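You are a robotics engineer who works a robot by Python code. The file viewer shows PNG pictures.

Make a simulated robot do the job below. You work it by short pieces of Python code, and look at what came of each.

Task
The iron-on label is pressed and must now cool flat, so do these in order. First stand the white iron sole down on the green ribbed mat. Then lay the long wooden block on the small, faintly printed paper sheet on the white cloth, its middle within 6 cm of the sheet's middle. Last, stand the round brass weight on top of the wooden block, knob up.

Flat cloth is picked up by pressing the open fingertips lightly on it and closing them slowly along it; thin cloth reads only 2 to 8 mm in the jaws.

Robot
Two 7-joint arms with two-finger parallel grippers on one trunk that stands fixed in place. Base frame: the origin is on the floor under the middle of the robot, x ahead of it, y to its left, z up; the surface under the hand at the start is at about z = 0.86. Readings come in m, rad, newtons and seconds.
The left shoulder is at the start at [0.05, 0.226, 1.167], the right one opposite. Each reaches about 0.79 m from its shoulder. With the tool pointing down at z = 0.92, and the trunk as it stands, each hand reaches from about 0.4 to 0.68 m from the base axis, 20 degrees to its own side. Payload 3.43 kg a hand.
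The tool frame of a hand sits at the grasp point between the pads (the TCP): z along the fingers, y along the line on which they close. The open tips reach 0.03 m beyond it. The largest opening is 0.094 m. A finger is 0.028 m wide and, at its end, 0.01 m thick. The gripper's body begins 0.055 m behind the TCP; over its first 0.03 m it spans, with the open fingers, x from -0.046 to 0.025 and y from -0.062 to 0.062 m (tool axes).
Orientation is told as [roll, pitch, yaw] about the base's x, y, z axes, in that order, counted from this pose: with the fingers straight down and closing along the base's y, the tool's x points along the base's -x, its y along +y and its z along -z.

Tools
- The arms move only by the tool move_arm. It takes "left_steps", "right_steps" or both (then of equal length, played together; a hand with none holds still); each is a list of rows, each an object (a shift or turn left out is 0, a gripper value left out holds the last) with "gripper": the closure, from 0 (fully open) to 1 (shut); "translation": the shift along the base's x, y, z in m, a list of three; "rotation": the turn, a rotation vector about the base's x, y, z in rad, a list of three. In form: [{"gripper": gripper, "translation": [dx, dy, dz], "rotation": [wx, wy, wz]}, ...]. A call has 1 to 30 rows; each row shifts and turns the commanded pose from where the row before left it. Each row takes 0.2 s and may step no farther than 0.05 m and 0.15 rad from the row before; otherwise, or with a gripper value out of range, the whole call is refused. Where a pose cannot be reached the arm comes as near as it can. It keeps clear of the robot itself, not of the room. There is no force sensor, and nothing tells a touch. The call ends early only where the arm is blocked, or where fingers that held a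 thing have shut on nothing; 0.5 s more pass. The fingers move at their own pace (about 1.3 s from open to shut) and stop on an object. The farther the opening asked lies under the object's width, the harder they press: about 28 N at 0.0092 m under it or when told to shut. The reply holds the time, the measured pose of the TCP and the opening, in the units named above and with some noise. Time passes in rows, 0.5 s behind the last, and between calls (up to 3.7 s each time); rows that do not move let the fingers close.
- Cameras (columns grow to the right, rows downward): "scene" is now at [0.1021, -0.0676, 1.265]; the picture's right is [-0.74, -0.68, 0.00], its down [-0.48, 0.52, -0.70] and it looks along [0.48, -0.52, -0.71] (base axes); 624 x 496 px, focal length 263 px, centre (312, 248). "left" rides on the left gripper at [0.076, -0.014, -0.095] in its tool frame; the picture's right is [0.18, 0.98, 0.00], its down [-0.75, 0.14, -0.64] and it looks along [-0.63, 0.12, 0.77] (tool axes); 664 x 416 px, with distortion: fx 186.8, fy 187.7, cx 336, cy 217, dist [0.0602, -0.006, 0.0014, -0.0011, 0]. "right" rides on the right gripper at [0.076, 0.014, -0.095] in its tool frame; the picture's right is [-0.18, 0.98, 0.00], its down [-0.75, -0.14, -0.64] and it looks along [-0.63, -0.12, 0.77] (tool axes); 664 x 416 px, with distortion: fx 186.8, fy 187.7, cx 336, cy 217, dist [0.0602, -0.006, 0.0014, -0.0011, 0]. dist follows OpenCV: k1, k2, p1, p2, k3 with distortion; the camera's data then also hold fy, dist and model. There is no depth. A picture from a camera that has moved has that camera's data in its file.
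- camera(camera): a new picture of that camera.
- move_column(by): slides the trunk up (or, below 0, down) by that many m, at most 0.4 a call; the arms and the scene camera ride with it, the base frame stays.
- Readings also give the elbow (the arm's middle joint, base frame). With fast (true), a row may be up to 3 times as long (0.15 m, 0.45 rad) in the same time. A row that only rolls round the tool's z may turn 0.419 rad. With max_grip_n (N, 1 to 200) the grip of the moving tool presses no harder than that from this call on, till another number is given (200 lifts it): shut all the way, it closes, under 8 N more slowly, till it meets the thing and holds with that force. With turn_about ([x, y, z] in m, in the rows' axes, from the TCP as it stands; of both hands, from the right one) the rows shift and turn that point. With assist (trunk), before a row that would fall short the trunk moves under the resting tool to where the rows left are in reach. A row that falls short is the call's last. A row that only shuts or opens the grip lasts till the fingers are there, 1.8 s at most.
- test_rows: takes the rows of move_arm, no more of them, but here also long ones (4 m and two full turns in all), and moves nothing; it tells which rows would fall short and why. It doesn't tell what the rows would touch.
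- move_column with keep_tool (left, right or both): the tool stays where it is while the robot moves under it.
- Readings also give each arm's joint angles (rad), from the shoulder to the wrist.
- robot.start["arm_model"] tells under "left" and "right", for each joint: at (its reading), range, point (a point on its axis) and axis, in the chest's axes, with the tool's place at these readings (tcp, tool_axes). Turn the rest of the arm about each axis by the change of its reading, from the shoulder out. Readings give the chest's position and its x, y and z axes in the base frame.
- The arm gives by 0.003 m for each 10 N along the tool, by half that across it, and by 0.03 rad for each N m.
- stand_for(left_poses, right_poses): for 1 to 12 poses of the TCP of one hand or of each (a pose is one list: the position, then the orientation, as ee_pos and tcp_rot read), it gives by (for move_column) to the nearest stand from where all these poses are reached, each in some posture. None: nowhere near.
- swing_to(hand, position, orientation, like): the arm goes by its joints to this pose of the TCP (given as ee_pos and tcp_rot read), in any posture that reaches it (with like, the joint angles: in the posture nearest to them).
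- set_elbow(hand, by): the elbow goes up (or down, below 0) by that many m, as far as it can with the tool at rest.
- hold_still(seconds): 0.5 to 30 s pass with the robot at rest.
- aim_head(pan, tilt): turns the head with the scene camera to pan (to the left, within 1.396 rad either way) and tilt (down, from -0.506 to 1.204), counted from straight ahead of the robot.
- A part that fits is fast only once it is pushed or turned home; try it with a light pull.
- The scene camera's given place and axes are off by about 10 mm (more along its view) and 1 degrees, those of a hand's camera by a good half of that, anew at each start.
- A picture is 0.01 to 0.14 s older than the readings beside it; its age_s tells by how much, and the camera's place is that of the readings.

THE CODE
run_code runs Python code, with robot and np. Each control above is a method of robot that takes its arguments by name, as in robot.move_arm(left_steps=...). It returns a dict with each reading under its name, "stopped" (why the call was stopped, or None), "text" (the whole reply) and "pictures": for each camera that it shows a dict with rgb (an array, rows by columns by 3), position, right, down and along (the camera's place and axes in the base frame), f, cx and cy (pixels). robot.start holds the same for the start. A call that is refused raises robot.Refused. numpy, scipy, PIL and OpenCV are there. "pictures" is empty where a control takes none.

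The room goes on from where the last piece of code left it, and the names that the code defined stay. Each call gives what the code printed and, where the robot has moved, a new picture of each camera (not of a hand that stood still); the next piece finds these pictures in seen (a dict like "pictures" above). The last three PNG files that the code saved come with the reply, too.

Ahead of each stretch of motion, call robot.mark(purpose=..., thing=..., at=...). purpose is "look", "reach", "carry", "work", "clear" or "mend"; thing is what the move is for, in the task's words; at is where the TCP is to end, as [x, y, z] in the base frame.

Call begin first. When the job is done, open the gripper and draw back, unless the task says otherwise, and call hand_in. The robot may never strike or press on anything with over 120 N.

Request:
begin()

```text
The code runs in /workdir/runs/start0.
t: 0.0
left_ee_pos: [0.3413, -0.0653, 1.1699]
left_tcp_rot: [0.001, -0.001, -0.001]
left_grip_width: 0.0942
left_joint angles: [1.958, 0.044, -1.346, 1.555, -1.178, 1.803, -1.539]
left_elbow: [0.3326, 0.2205, 1.2861]
right_ee_pos: [0.2531, -0.3219, 1.1809]
right_tcp_rot: [0.0, 0.0, 0.001]
right_grip_width: 0.0938
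right_joint angles: [0.323, 2.021, 0.281, 2.213, -0.84, 1.759, -2.438]
right_elbow: [0.022, -0.4988, 1.3049]
trunk travel left (down, up): [-0.194, 0.072]
chest position: [0.0003, -0.0002, 1.1669]
chest axes: [[1.0, 0.0002, 0.0], [-0.0002, 1.0, 0.0], [0.0, 0.0, 1.0]]
head pan, tilt: [-0.827, 0.789]
at 0 s; pictures: scene, right, left
```

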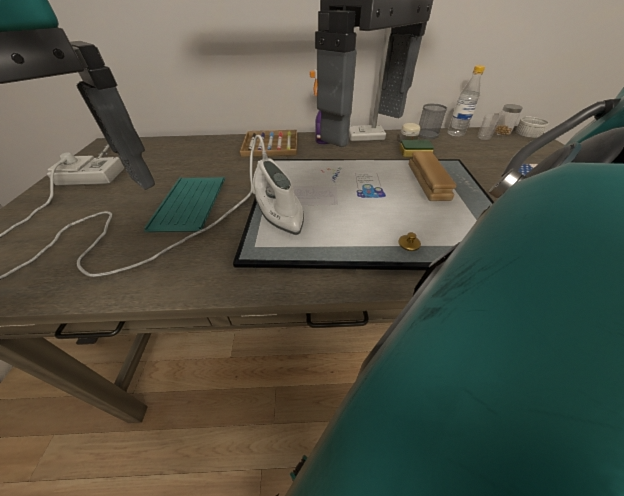

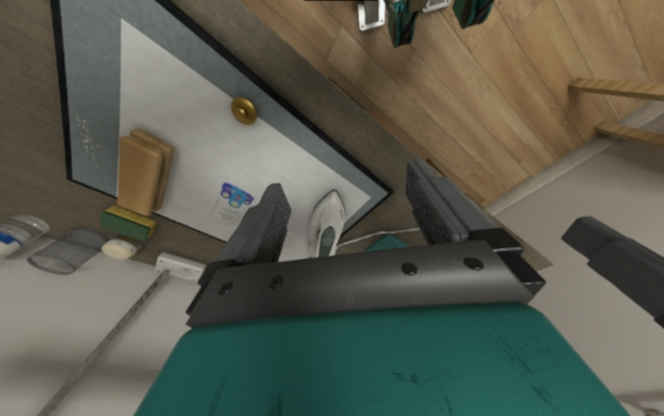

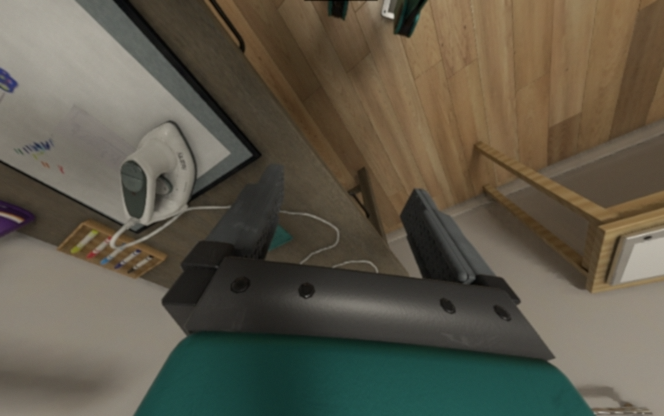

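```python
import cv2, json
from PIL import Image
S=robot.start
print(S.keys())
for k,p in S['pictures'].items():
    print(k,{a:(b if a!='rgb' else b.shape) for a,b in p.items()})
print(S['arm_model'])
def up(p,box,name,s=4):
    im=Image.fromarray(np.asarray(p['rgb']).astype(np.uint8)).crop(box)
    im=im.resize((im.width*s,im.height*s),Image.LANCZOS); im.save(name)
up(S['pictures']['scene'],(130,110,330,290),'a.png',6)
up(S['pictures']['scene'],(300,110,500,290),'b.png',6)
up(S['pictures']['right'],(80,60,420,290),'c.png',4)
```

```text
dict_keys(['stopped', 'text', 't', 'left_ee_pos', 'left_tcp_rot', 'left_grip_width', 'left_joint angles', 'left_elbow', 'right_ee_pos', 'right_tcp_rot', 'right_grip_width', 'right_joint angles', 'right_elbow', 'trunk travel left (down, up)', 'chest position', 'chest axes', 'head pan, tilt', 'pictures', 'arm_model'])
scene {'position': array([ 0.1021, -0.0676,  1.265 ]), 'right': array([-0.7362, -0.6768,  0.    ]), 'down': array([-0.4803,  0.5225, -0.7045]), 'along': array([ 0.4768, -0.5186, -0.7097]), 'f': 263.1, 'cx': 312.0, 'cy': 248.0, 'age_s': 0.03, 'rgb': (496, 624, 3)}
right {'position': array([ 0.1747, -0.3078,  1.2746]), 'right': array([1.841e-01, 9.829e-01, 1.000e-04]), 'down': array([ 0.7533, -0.1411,  0.6424]), 'along': array([ 0.6314, -0.1182, -0.7664]), 'f': 186.8, 'cx': 336.0, 'cy': 217.0, 'fy': 187.7, 'dist': array([ 0.0602, -0.006 ,  0.0014, -0.0011,  0.    ]), 'model': 'radial', 'age_s': 0.031, 'rgb': (416, 664, 3)}
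left {'position': array([ 0.2629, -0.0793,  1.266 ]), 'right': array([-1.849e-01,  9.828e-01, -3.000e-04]), 'down': array([0.7524, 0.1417, 0.6433]), 'along': array([ 0.6322,  0.1188, -0.7657]), 'f': 186.8, 'cx': 336.0, 'cy': 217.0, 'fy': 187.7, 'dist': array([ 0.0602, -0.006 ,  0.0014, -0.0011,  0.    ]), 'model': 'radial', 'age_s': 0.052, 'rgb': (416, 664, 3)}
{'left': {'at': [1.95774, 0.04328, -1.34547, 1.55456, -1.1788, 1.80223, -1.53973], 'range': [[-1.15192, 2.96706], [-0.40143, 2.56563], [-2.56563, 2.56563], [0.03491, 2.51327], [-2.86234, 2.86234], [-2.00713, 2.00713], [-3.00197, 3.00197]], 'point': [[0.05, 0.1612, 0.0], [0.05, 0.2256, 0.0], [0.1343, 0.2296, 0.0344], [0.3302, 0.2193, 0.119], [0.3459, 0.1289, 0.148], [0.3398, -0.0656, 0.1938], [0.3399, -0.0655, 0.1388]], 'axis': [[0.0, -1.0, 0.0], [-0.3773, 0.0, 0.9261], [-0.9252, -0.0433, -0.377], [0.3767, -0.2233, -0.899], [0.0302, 0.973, -0.229], [0.9995, -0.0307, 0.0015], [-0.0015, -0.0004, 1.0]], 'slides': [False, False, False, False, False, False, False], 'tcp': [0.3401, -0.0655, 0.0038], 'tool_axes': [[-1.0, -0.0004, -0.0015], [-0.0004, 1.0, 0.0004], [0.0015, 0.0004, -1.0]]}, 'right': {'at': [0.32358, 2.02144, 0.2817, 2.21255, -0.84003, 1.75929, -2.43788], 'range': [[-1.15192, 2.96706], [-0.40143, 2.56563], [-2.56563, 2.56563], [0.03491, 2.51327], [-2.86234, 2.86234], [-2.00713, 2.00713], [-3.00197, 3.00197]], 'point': [[0.05, -0.1612, 0.0], [0.05, -0.2256, 0.0], [0.0374, -0.3077, 0.0376], [0.0246, -0.4967, 0.1363], [0.1027, -0.4498, 0.167], [0.2524, -0.3227, 0.2045], [0.2524, -0.3227, 0.1495]], 'axis': [[0.0, -1.0, 0.0], [-0.9481, 0.0, -0.3179], [-0.1385, -0.9002, 0.4129], [-0.5384, 0.4183, 0.7315], [0.7487, 0.6358, 0.1875], [-0.6473, 0.7622, 0.0001], [0.0001, 0.0002, -1.0]], 'slides': [False, False, False,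 False, False, False, False], 'tcp': [0.2524, -0.3227, 0.0145], 'tool_axes': [[-1.0, -0.0003, -0.0001], [-0.0003, 1.0, 0.0002], [0.0001, 0.0002, -1.0]]}}
at 0 s; pictures: a.png, b.png, c.png
```

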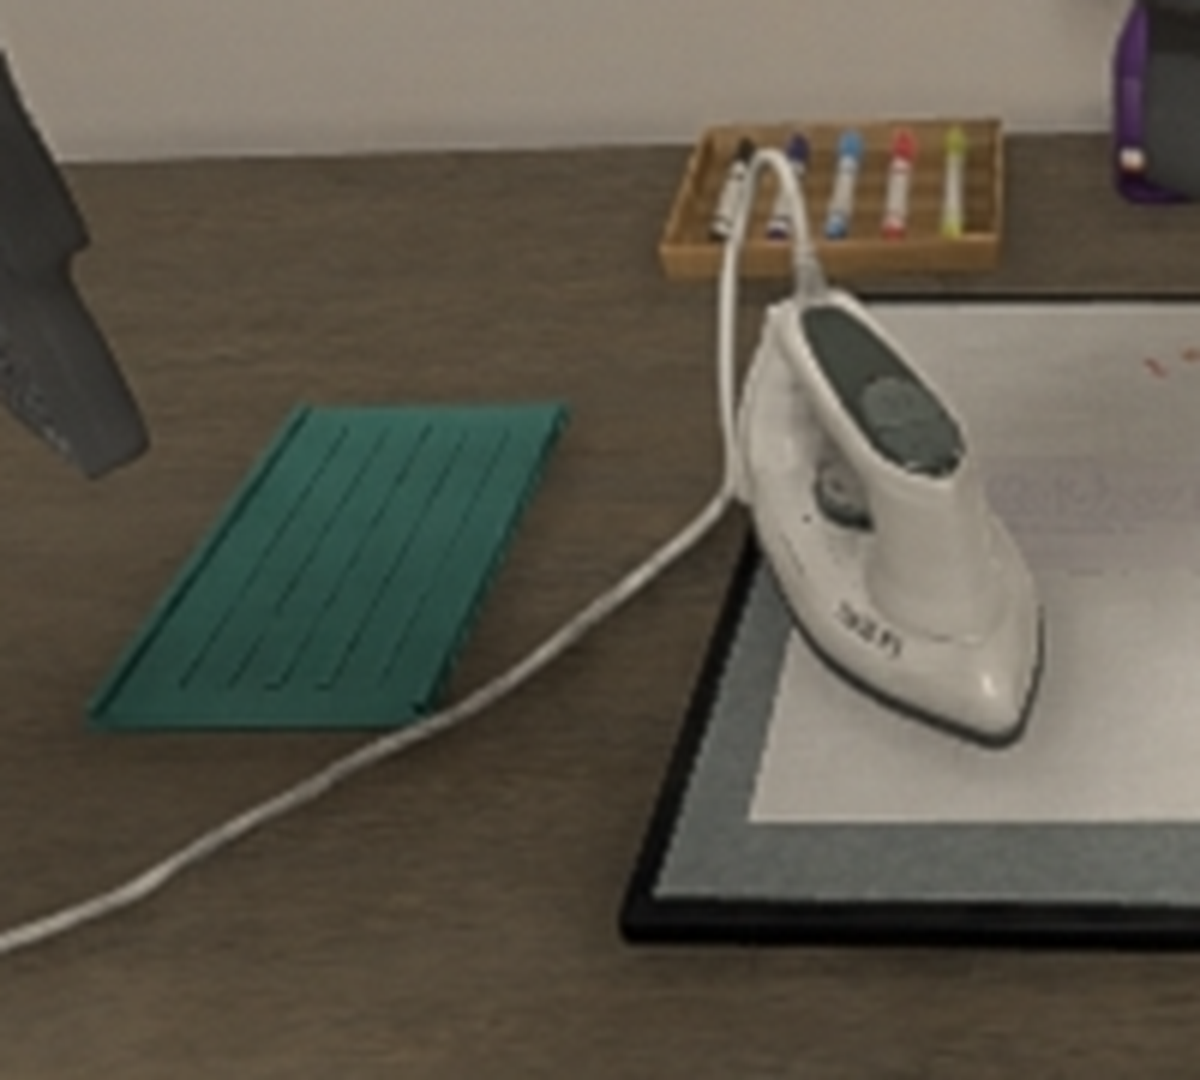

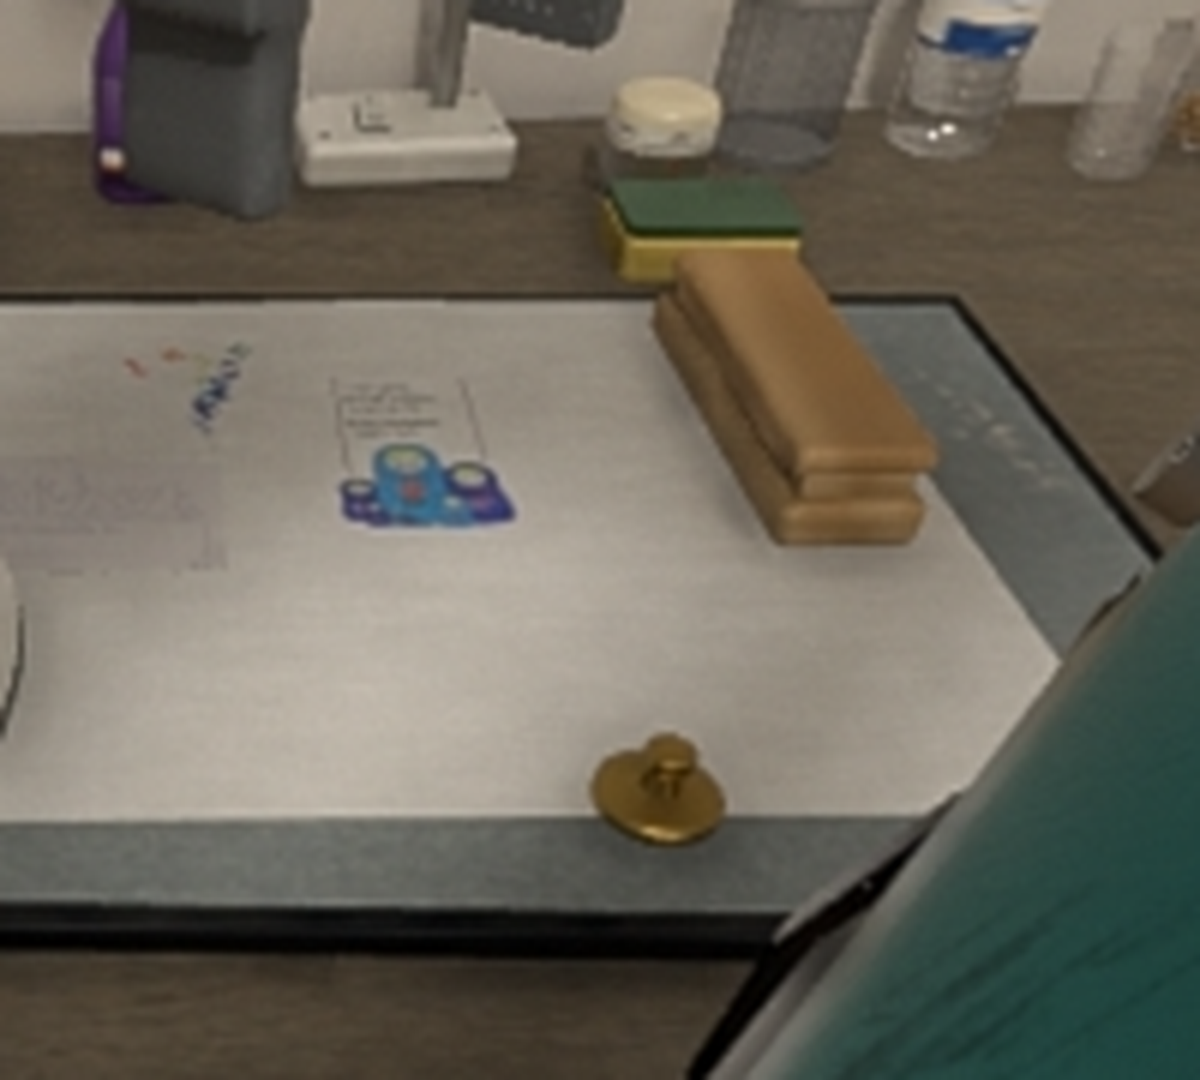

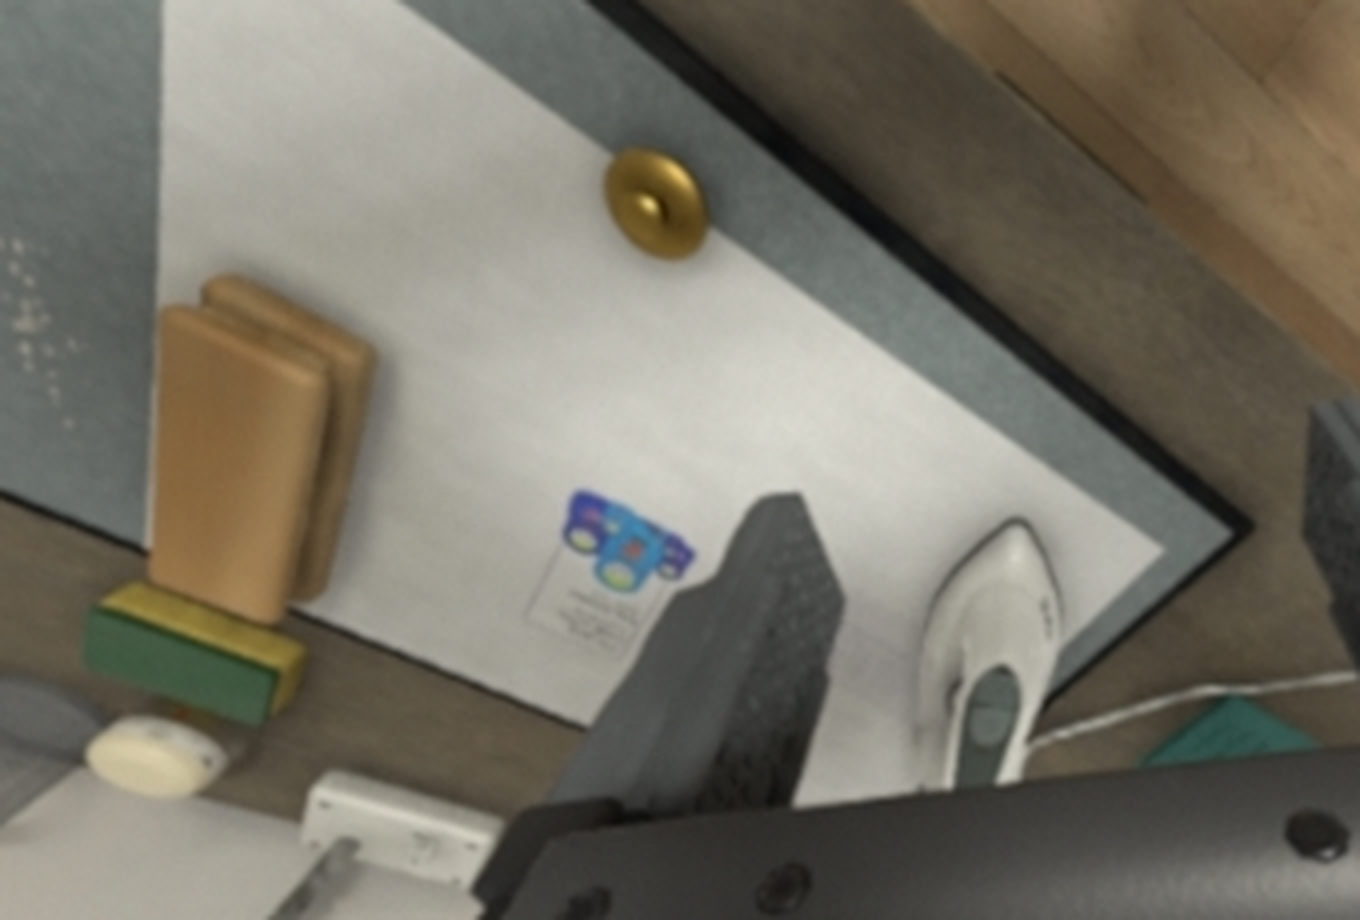

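```python
def avg(cam,n=8):
    ps=[robot.camera(camera=cam)['pictures'][cam] for _ in range(n)]
    p=dict(ps[0]); p['rgb']=np.mean([q['rgb'].astype(float) for q in ps],0)
    for k in ['position','right','down','along']: p[k]=np.mean([q[k] for q in ps],0)
    return p
P0={c:avg(c) for c in ['scene','left','right']}
def KD(p):
    K=np.array([[p['f'],0,p['cx']],[0,p.get('fy',p['f']),p['cy']],[0,0,1.]]); D=np.array(p.get('dist',np.zeros(5)),float); return K,D
def ray(p,u,v):
    K,D=KD(p)
    x,y=cv2.undistortPointsIter(np.array([[[u,v]]],float),K,D,None,None,(3,100,1e-9))[0,0]
    d=x*p['right']+y*p['down']+p['along']; return p['position'],d/np.linalg.norm(d)
def onz(p,u,v,z):
    o,d=ray(p,u,v); return o+d*(z-o[2])/d[2]
def proj(p,X):
    X=np.asarray(X,float); q=(X-p['position'])
    x=q@p['right'];y=q@p['down'];z=q@p['along']
    x=x/z;y=y/z; K,D=KD(p); r2=x*x+y*y
    f=1+D[0]*r2+D[1]*r2**2
    xd=x*f+2*D[2]*x*y+D[3]*(r2+2*x*x); yd=y*f+D[2]*(r2+2*y*y)+2*D[3]*x*y
    u=K[0,0]*xd+K[0,2]; v=K[1,1]*yd+K[1,2]
    bad=(z<=0)|(r2>6)
    return np.stack([np.where(bad,-999,u),np.where(bad,-999,v)],-1)
def tri(*obs):
    A=np.zeros((3,3));b=np.zeros(3);R=[]
    for p,u,v in obs:
        o,d=ray(p,u,v);M=np.eye(3)-np.outer(d,d);A+=M;b+=M@o;R.append((M,o))
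    X=np.linalg.solve(A,b);return X,[round(float(np.linalg.norm(M@(X-o))),4) for M,o in R]
def ups(p,box,name,s=4,lo=None,hi=None):
    a=np.asarray(p['rgb']).astype(float)[box[1]:box[3],box[0]:box[2]]
    if lo is not None: a=(a-lo)/(hi-lo)*255
    a=cv2.resize(a,None,fx=s,fy=s,interpolation=cv2.INTER_CUBIC)
    Image.fromarray(np.clip(a,0,255).astype(np.uint8)).save(name)
np.set_printoptions(precision=4,suppress=True)
ups(P0['scene'],(230,130,410,270),'a.png',7,90,200)
ups(P0['left'],(0,80,300,300),'b.png',4)
ups(P0['scene'],(0,60,624,340),'c.png',2)
```

```text
at 0 s; pictures: a.png, b.png, c.png
```

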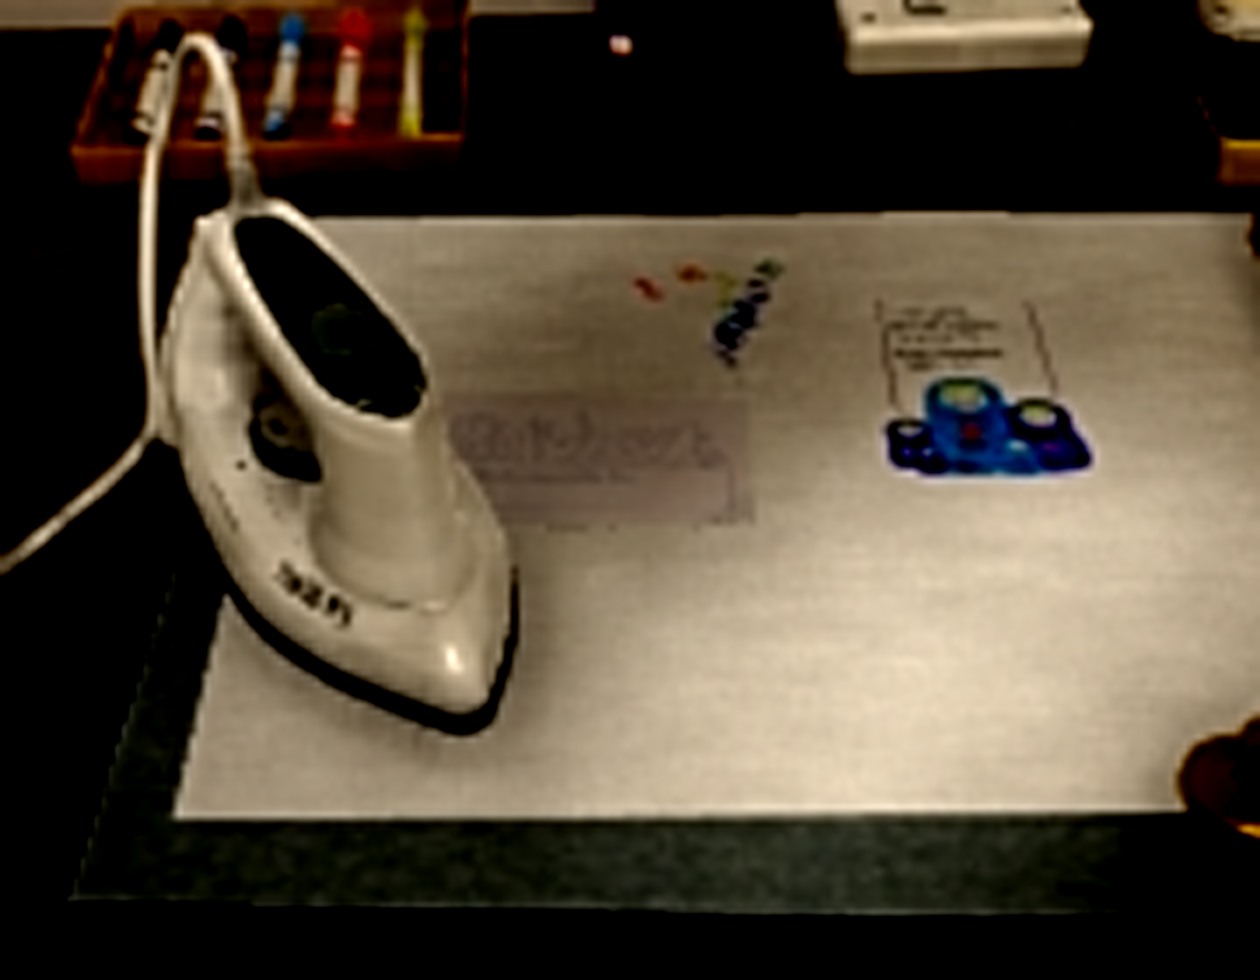

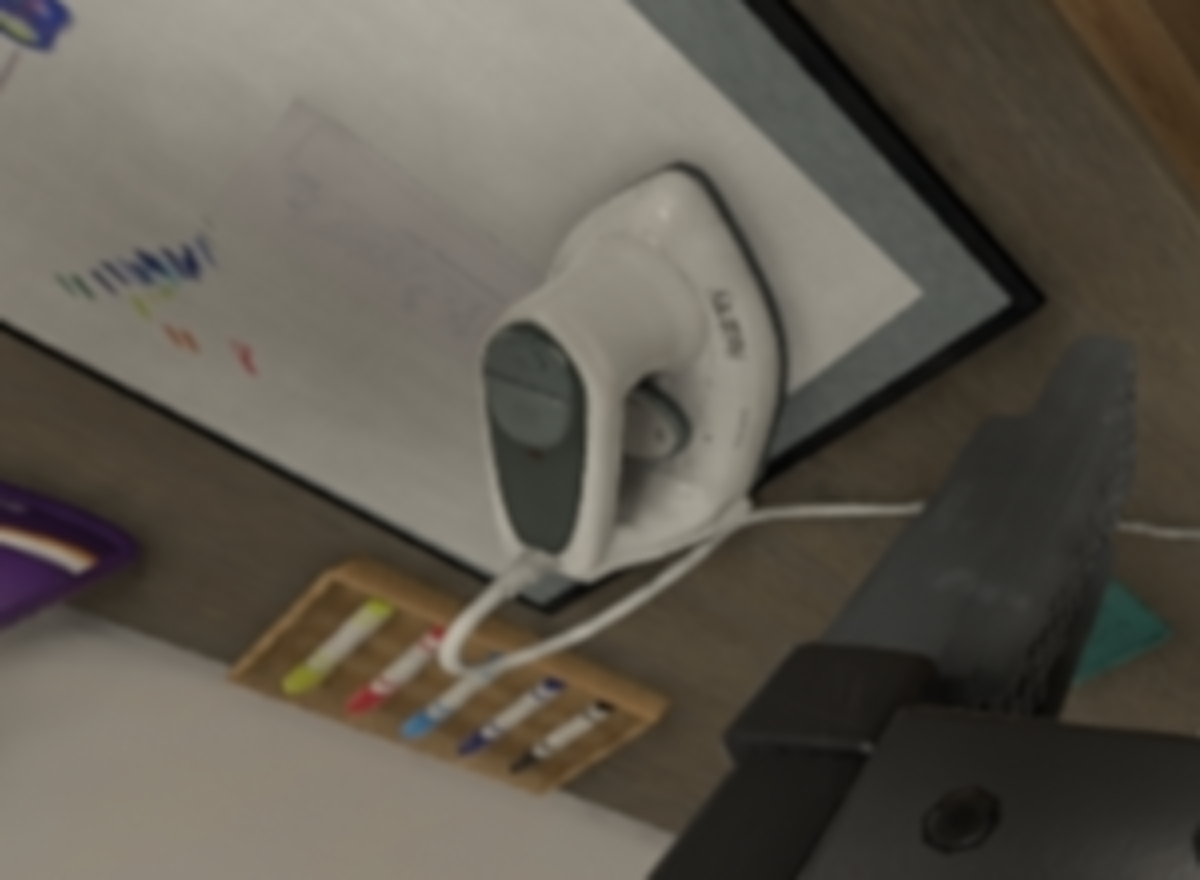

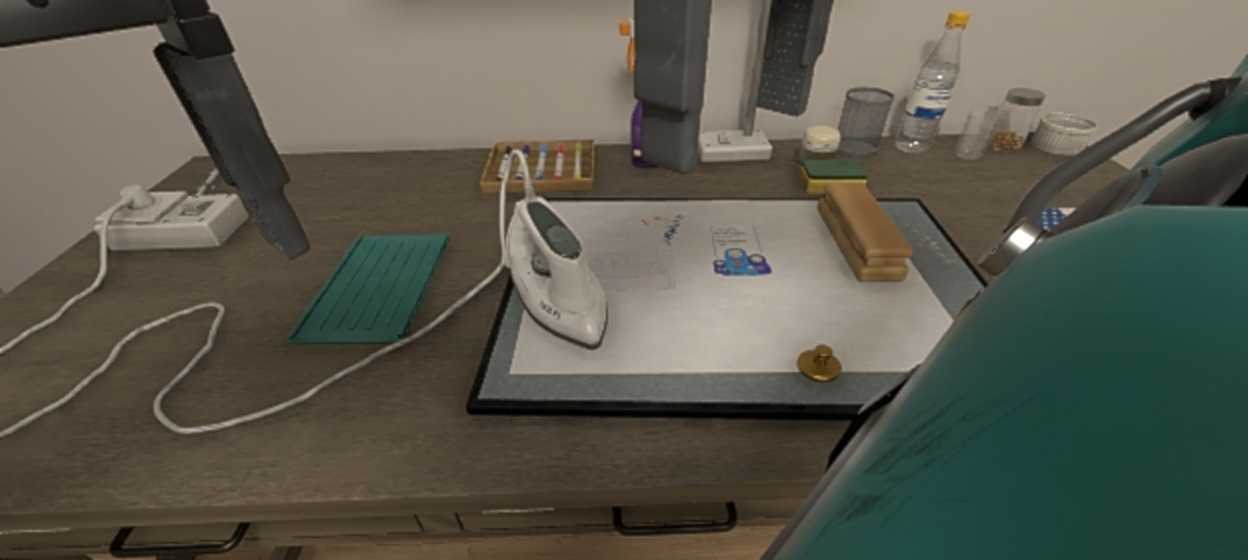

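```python
s,l,r=P0['scene'],P0['left'],P0['right']
pts={'cloth':[(s,255,246.9),(l,230.5,153.3),(r,371.2,197)],
'grey':[(s,240.3,258.6),(l,252.5,155),(r,388.2,192.5)],
'tip':[(s,297,235),(l,169.5,120.8),(r,334.2,189.3)],
'sheetNR':[(s,230+755/7,130+523/7),(l,297/4,80+100/4)],
'red':[(s,230+648/7,130+290/7),(l,245/4,80+357/4)],
'orange':[(s,230+690/7,130+273/7),(l,182/4,80+338/4)],
'star':[(s,230+971/7,130+431/7),(r,80+633/4,60+550/4)],
'face':[(s,230+960/7,130+396/7),(r,80+620/4,60+578/4)],
'weight':[(s,300+659/6,110+793/6),(r,80+657/4,60+203/4)],
'blockNL':[(s,300+795/6,110+445/6),(r,80+325/4,60+375/4)],
'blockNR':[(s,300+935/6,110+440/6),(r,80+165/4,60+312/4)],
'blockFL':[(s,300+682/6,110+254/6),(r,80+280/4,60+622/4)],
'blockFR':[(s,300+795/6,110+252/6),(r,80+150/4,60+578/4)],
'matNR':[(s,130+428/6,110+728/6),(r,80+1235/4,60+695/4)],
'matNL':[(s,130+88/6,110+722/6),(l,1170/4,80+632/4)],
'cordtop':[(s,130+770/6,110+155/6),(l,450/4,80+660/4)],
'handle_rear':[(s,130+820/6,110+307/6),(l,543/4,80+552/4)],
'handle_front':[(s,130+942/6,110+474/6),(l,522/4,80+322/4),(r,80+1000/4,60+665/4)],
'btn_rear':[(s,130+878/6,110+378/6),(l,535/4,80+450/4),(r,80+985/4,60+747/4)],
}
for k,o in pts.items():
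    print(k,*tri(*o),[onz(p,u,v,0.86)[:2] for p,u,v in o])
```

```text
cloth [ 0.4545 -0.2696  0.876 ] [0.004, 0.0033, 0.0008] [array([ 0.4679, -0.282 ]), array([ 0.4637, -0.2741]), array([ 0.4657, -0.2672])]
grey [ 0.4488 -0.2271  0.8767] [0.0051, 0.0046, 0.0007] [array([ 0.4632, -0.2394]), array([ 0.4582, -0.2287]), array([ 0.4599, -0.2231])]
tip [ 0.4125 -0.3571  0.8801] [0.001, 0.0014, 0.0005] [array([ 0.4277, -0.3711]), array([ 0.4213, -0.3733]), array([ 0.4244, -0.3592])]
sheetNR [ 0.4272 -0.5177  0.8647] [0.0015, 0.0015] [array([ 0.4319, -0.5253]), array([ 0.4288, -0.5205])]
red [ 0.5791 -0.6343  0.8546] [0.0005, 0.0005] [array([ 0.5732, -0.6276]), array([ 0.5746, -0.6262])]
orange [ 0.5693 -0.6509  0.8593] [0.0009, 0.0009] [array([ 0.5693, -0.6514]), array([ 0.5683, -0.6483])]
star [ 0.3863 -0.5897  0.8895] [0.001, 0.001] [array([ 0.4074, -0.6306]), array([ 0.4036, -0.6113])]
face [ 0.4049 -0.6099  0.8873] [0.0015, 0.0015] [array([ 0.425 , -0.6488]), array([ 0.4229, -0.6312])]
weight [ 0.2162 -0.4786  0.8997] [0.0017, 0.0017] [array([ 0.2268, -0.5238]), array([ 0.2225, -0.4961])]
blockNL [ 0.2495 -0.6199  0.9537] [0.0007, 0.0007] [array([ 0.2946, -0.7857]), array([ 0.2705, -0.7113])]
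blockNR [ 0.2166 -0.6643  0.9497] [0.0016, 0.0016] [array([ 0.2473, -0.8353]), array([ 0.23  , -0.7618])]
blockFL [ 0.3663 -0.7591  0.9419] [0.0025, 0.0025] [array([ 0.4298, -0.9339]), array([ 0.4166, -0.87  ])]
blockFR [ 0.331  -0.801   0.9391] [0.0022, 0.0022] [array([ 0.3838, -0.9795]), array([ 0.3705, -0.9168])]
matNR [ 0.5946 -0.2266  0.8705] [0.0051, 0.0051] [array([ 0.5996, -0.2302]), array([ 0.613 , -0.2227])]
matNL [ 0.722  -0.1407  0.8454] [0.005, 0.005] [array([ 0.6996, -0.1429]), array([ 0.7067, -0.1338])]
cordtop [ 0.6197 -0.4429  1.01  ] [0.0003, 0.0003] [array([ 0.925 , -0.6645]), array([ 0.8284, -0.6552])]
handle_rear [ 0.6066 -0.4466  0.9481] [0.0016, 0.0016] [array([ 0.749 , -0.5551]), array([ 0.7004, -0.5453])]
handle_front [ 0.4529 -0.3736  0.9684] [0.0009, 0.001, 0.0015] [array([ 0.5825, -0.4871]), array([ 0.5236, -0.4806]), array([ 0.5486, -0.3962])]
btn_rear [ 0.5151 -0.3967  0.9705] [0.0034, 0.0028, 0.0015] [array([ 0.67  , -0.5259]), array([ 0.6121, -0.5127]), array([ 0.6367, -0.4273])]
at 0 s; pictures: none, as the robot has not moved
```

```python
U=np.array([-0.7362,-0.6768,0]);V=np.array([0.6768,-0.7362,0]);Z=np.array([0,0,1.])
def W(u,v,z): return u*U+v*V+z*Z
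def T(X): X=np.asarray(X); return np.array([X@U,X@V,X@Z])
def top(p,z,name,ur=(-0.6,0.5),vr=(0.35,1.05),res=0.001,lo=None,hi=None,grid=0.05):
    us=np.arange(ur[0],ur[1],res);vs=np.arange(vr[1],vr[0],-res)
    uu,vv=np.meshgrid(us,vs);X=uu[...,None]*U+vv[...,None]*V+z*Z
    q=proj(p,X).astype(np.float32)-0.5
    a=np.asarray(p['rgb']).astype(np.float32)
    if lo is not None: a=(a-lo)/(hi-lo)*255
    im=np.clip(cv2.remap(a,q[...,0],q[...,1],cv2.INTER_CUBIC),0,255).astype(np.uint8).copy()
    if grid:
        for u in np.arange(np.ceil(ur[0]/grid)*grid,ur[1],grid):
            for v in np.arange(np.ceil(vr[0]/grid)*grid,vr[1],grid):
                cv2.drawMarker(im,(int(round((u-ur[0])/res)),int(round((vr[1]-v)/res))),(255,0,0),cv2.MARKER_CROSS,5,1)
            cv2.putText(im,'%.2f'%u,(int((u-ur[0])/res)-15,12),0,0.35,(255,255,0),1)
        for v in np.arange(np.ceil(vr[0]/grid)*grid,vr[1],grid):
            cv2.putText(im,'%.2f'%v,(0,int((vr[1]-v)/res)+4),0,0.35,(255,255,0),1)
    if name: Image.fromarray(im).save(name)
    return im
top(s,0.87,'a.png');top(l,0.87,'b.png');top(r,0.87,'c.png');
```

```text
at 0 s; pictures: a.png, b.png, c.png
```

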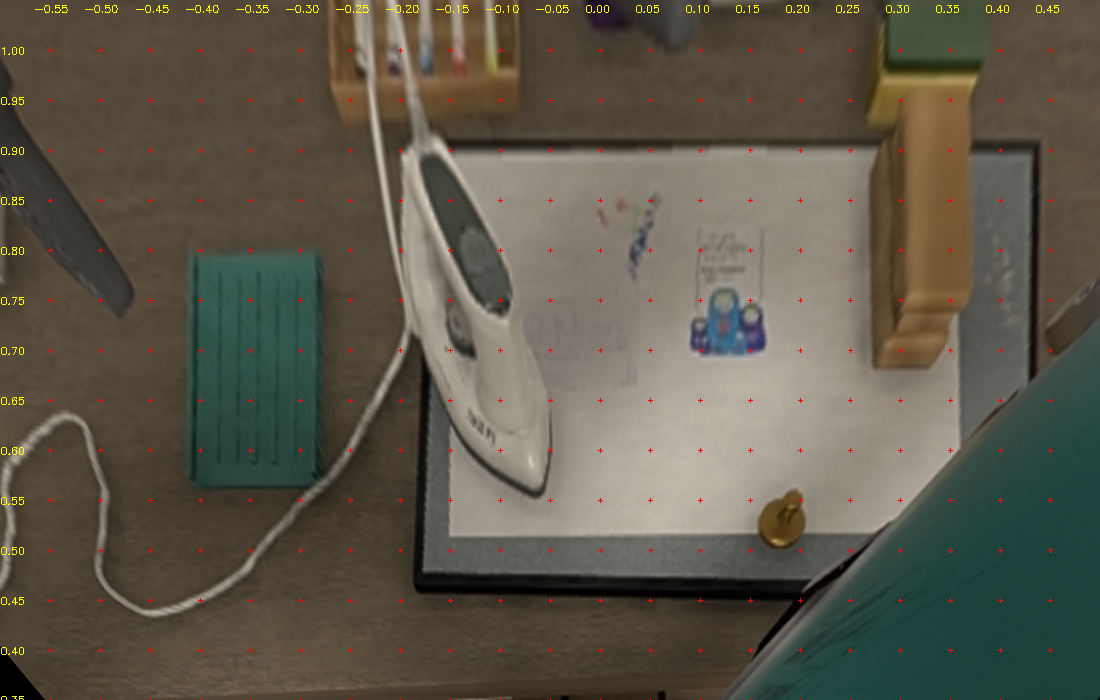

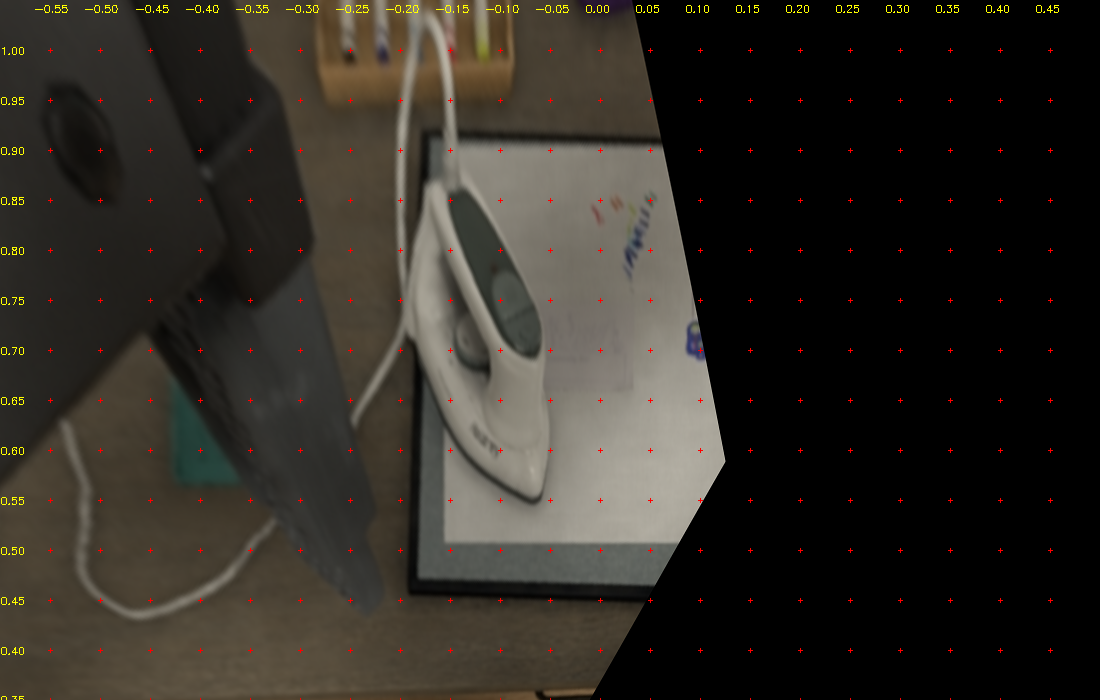

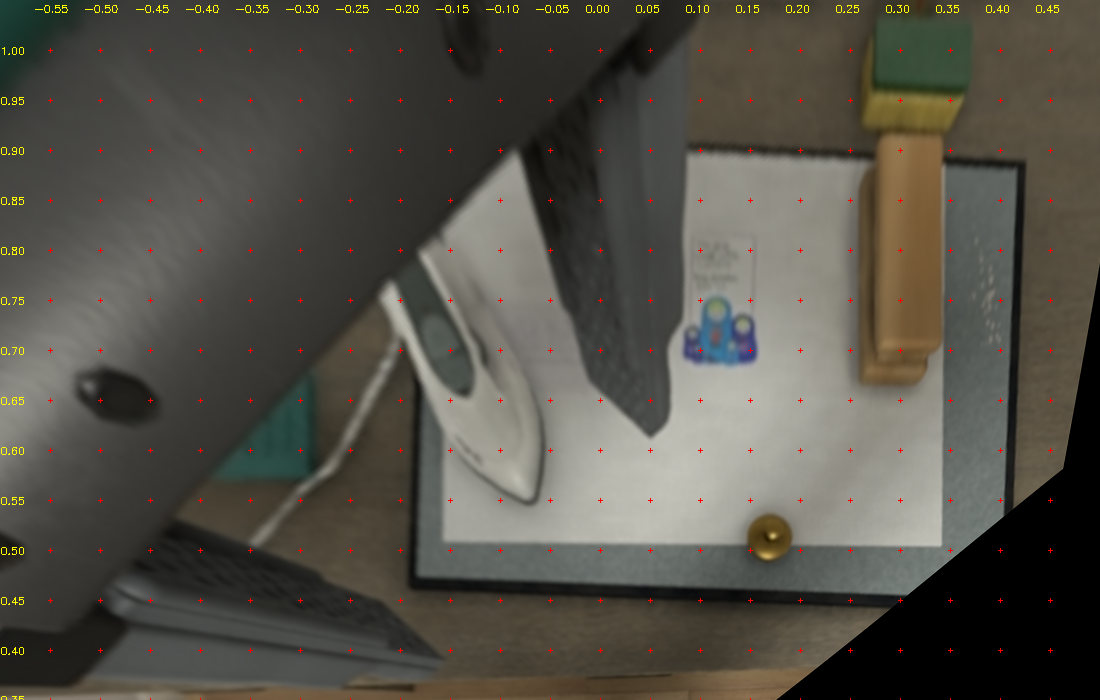

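```python
ims=[top(p,0.87,None,ur=(-0.45,0.1),vr=(0.4,0.95),res=0.0005) for p in (s,l,r)]
for n,i in zip('abc',ims): Image.fromarray(i).save(n+'.png')
```

```text
at 0 s; pictures: a.png, b.png, c.png
```

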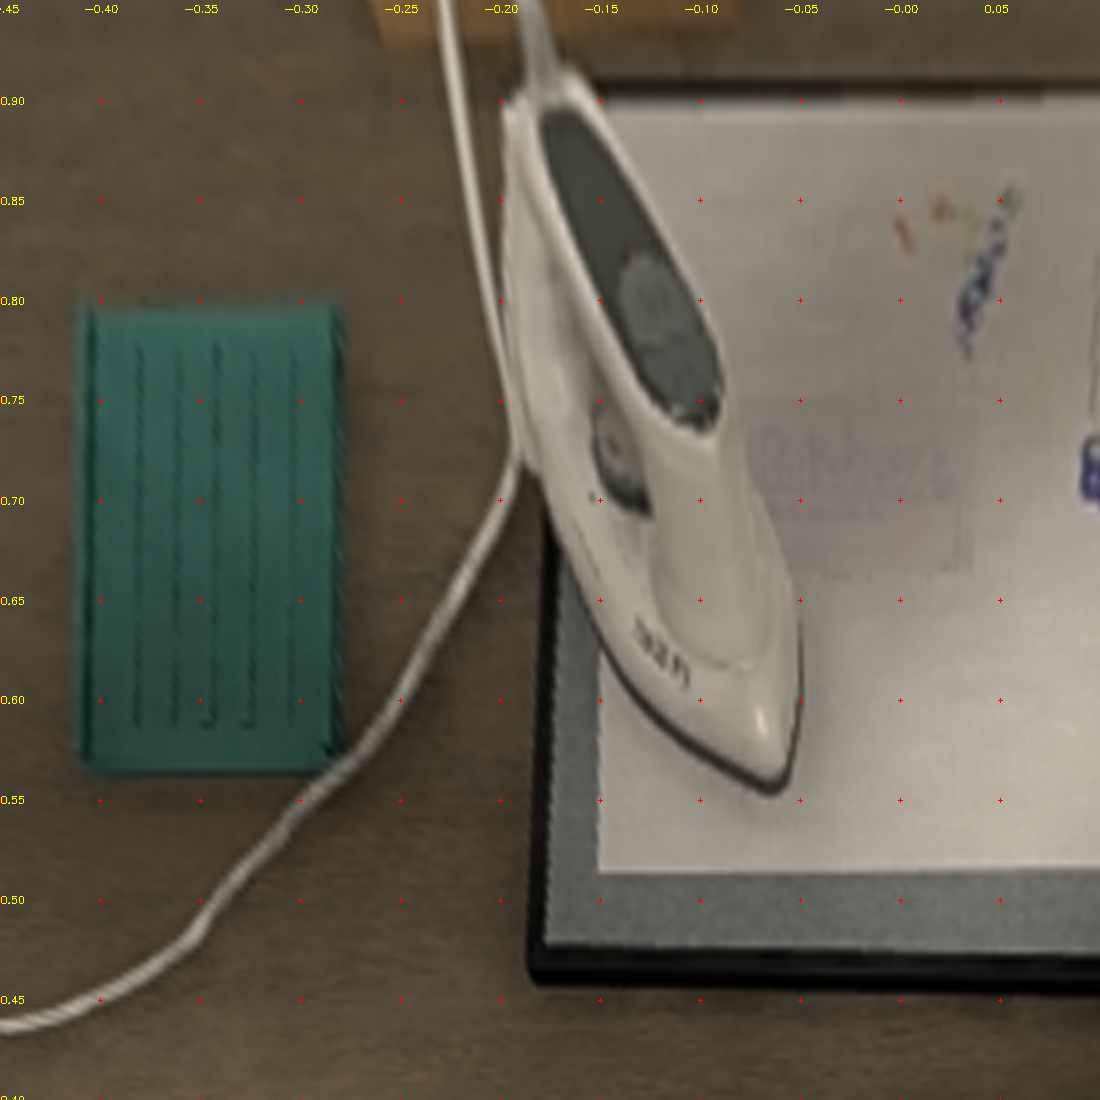

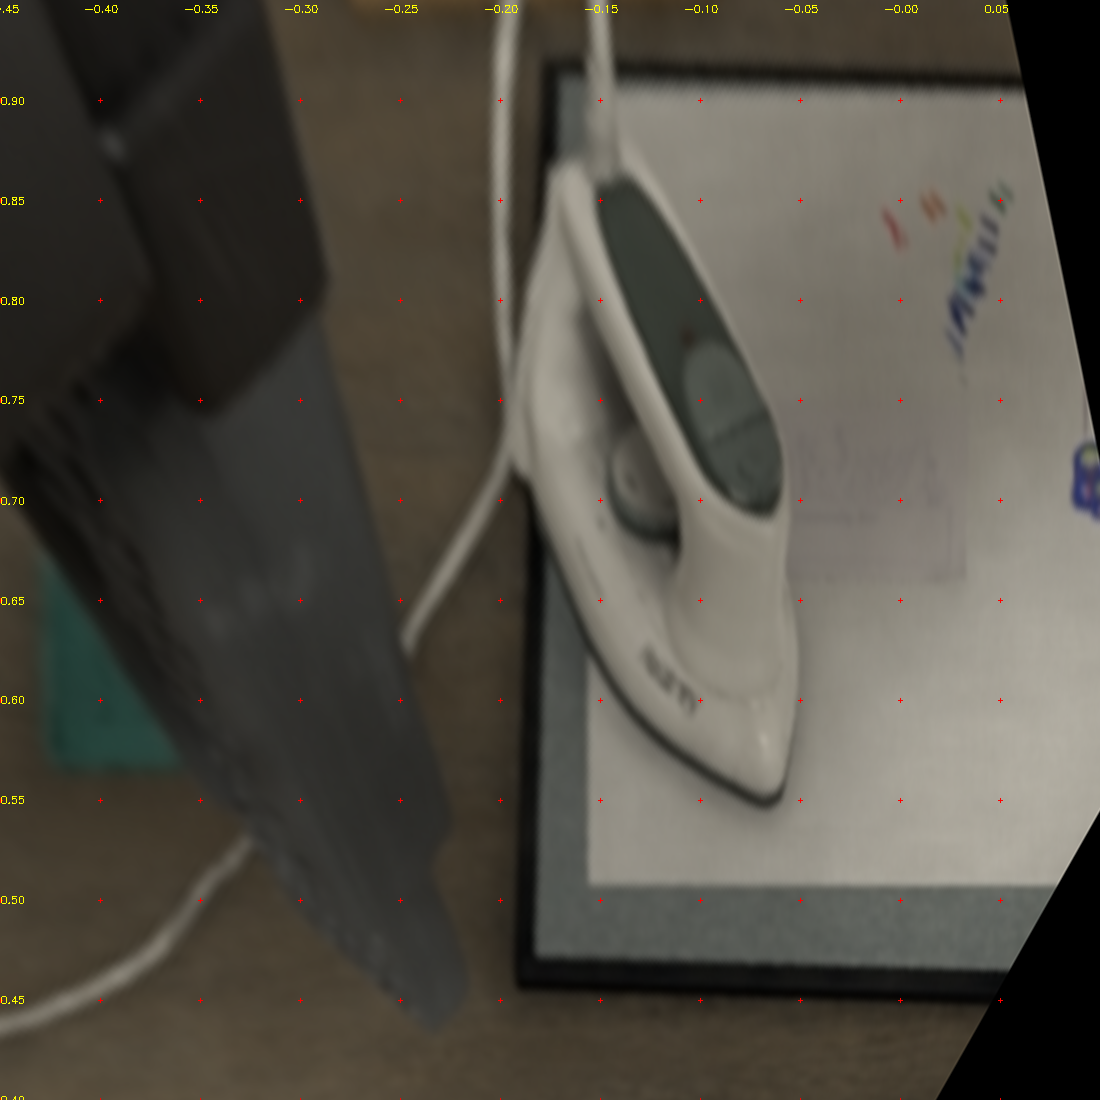

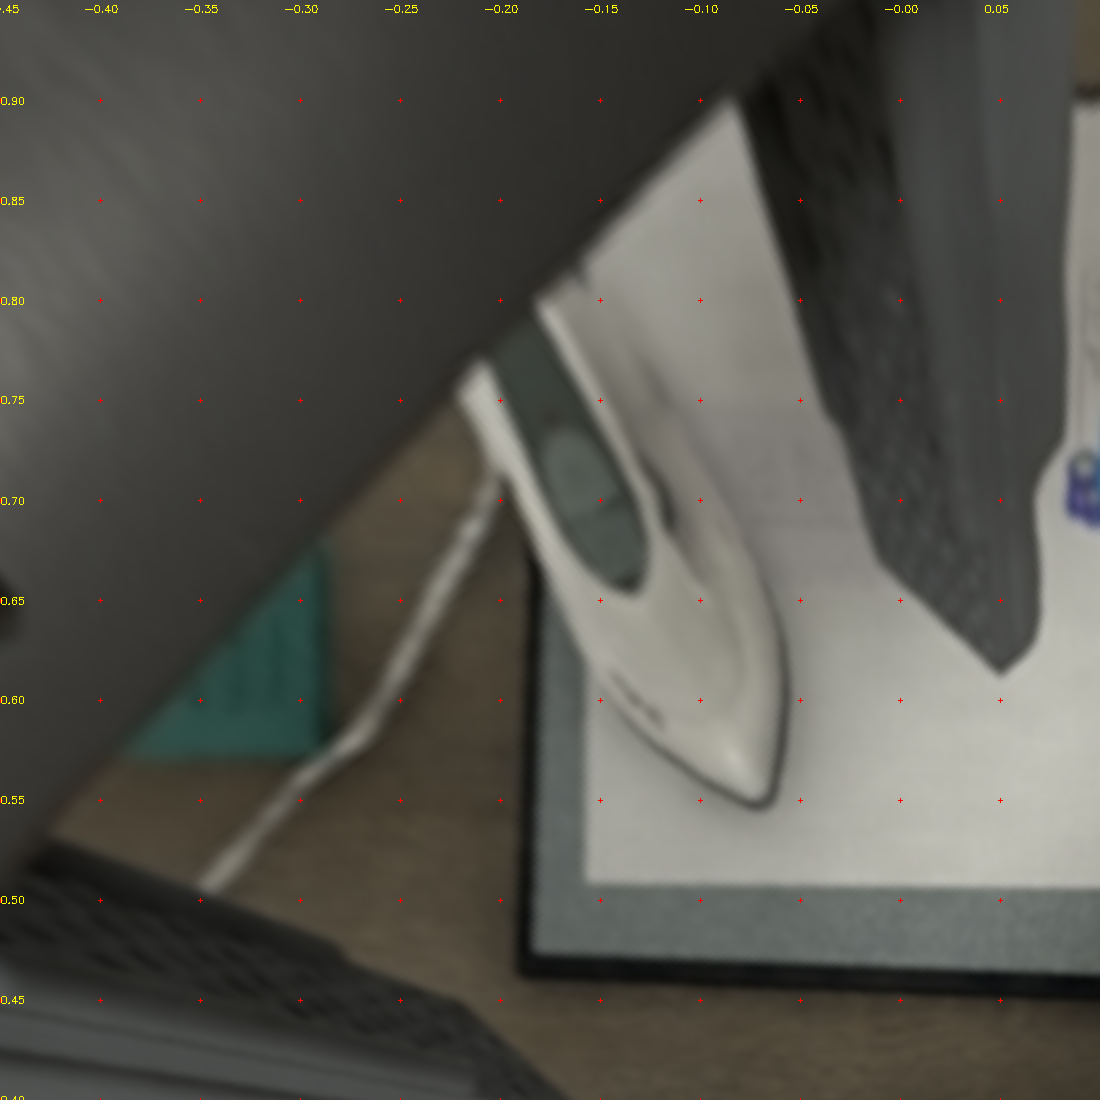

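```python
ims=[top(p,0.87,None,ur=(0.0,0.5),vr=(0.4,1.0),res=0.0005) for p in (s,r)]
for n,i in zip('de',ims): Image.fromarray(i).save(n+'.png')
```

```text
at 0 s; pictures: d.png, e.png
```

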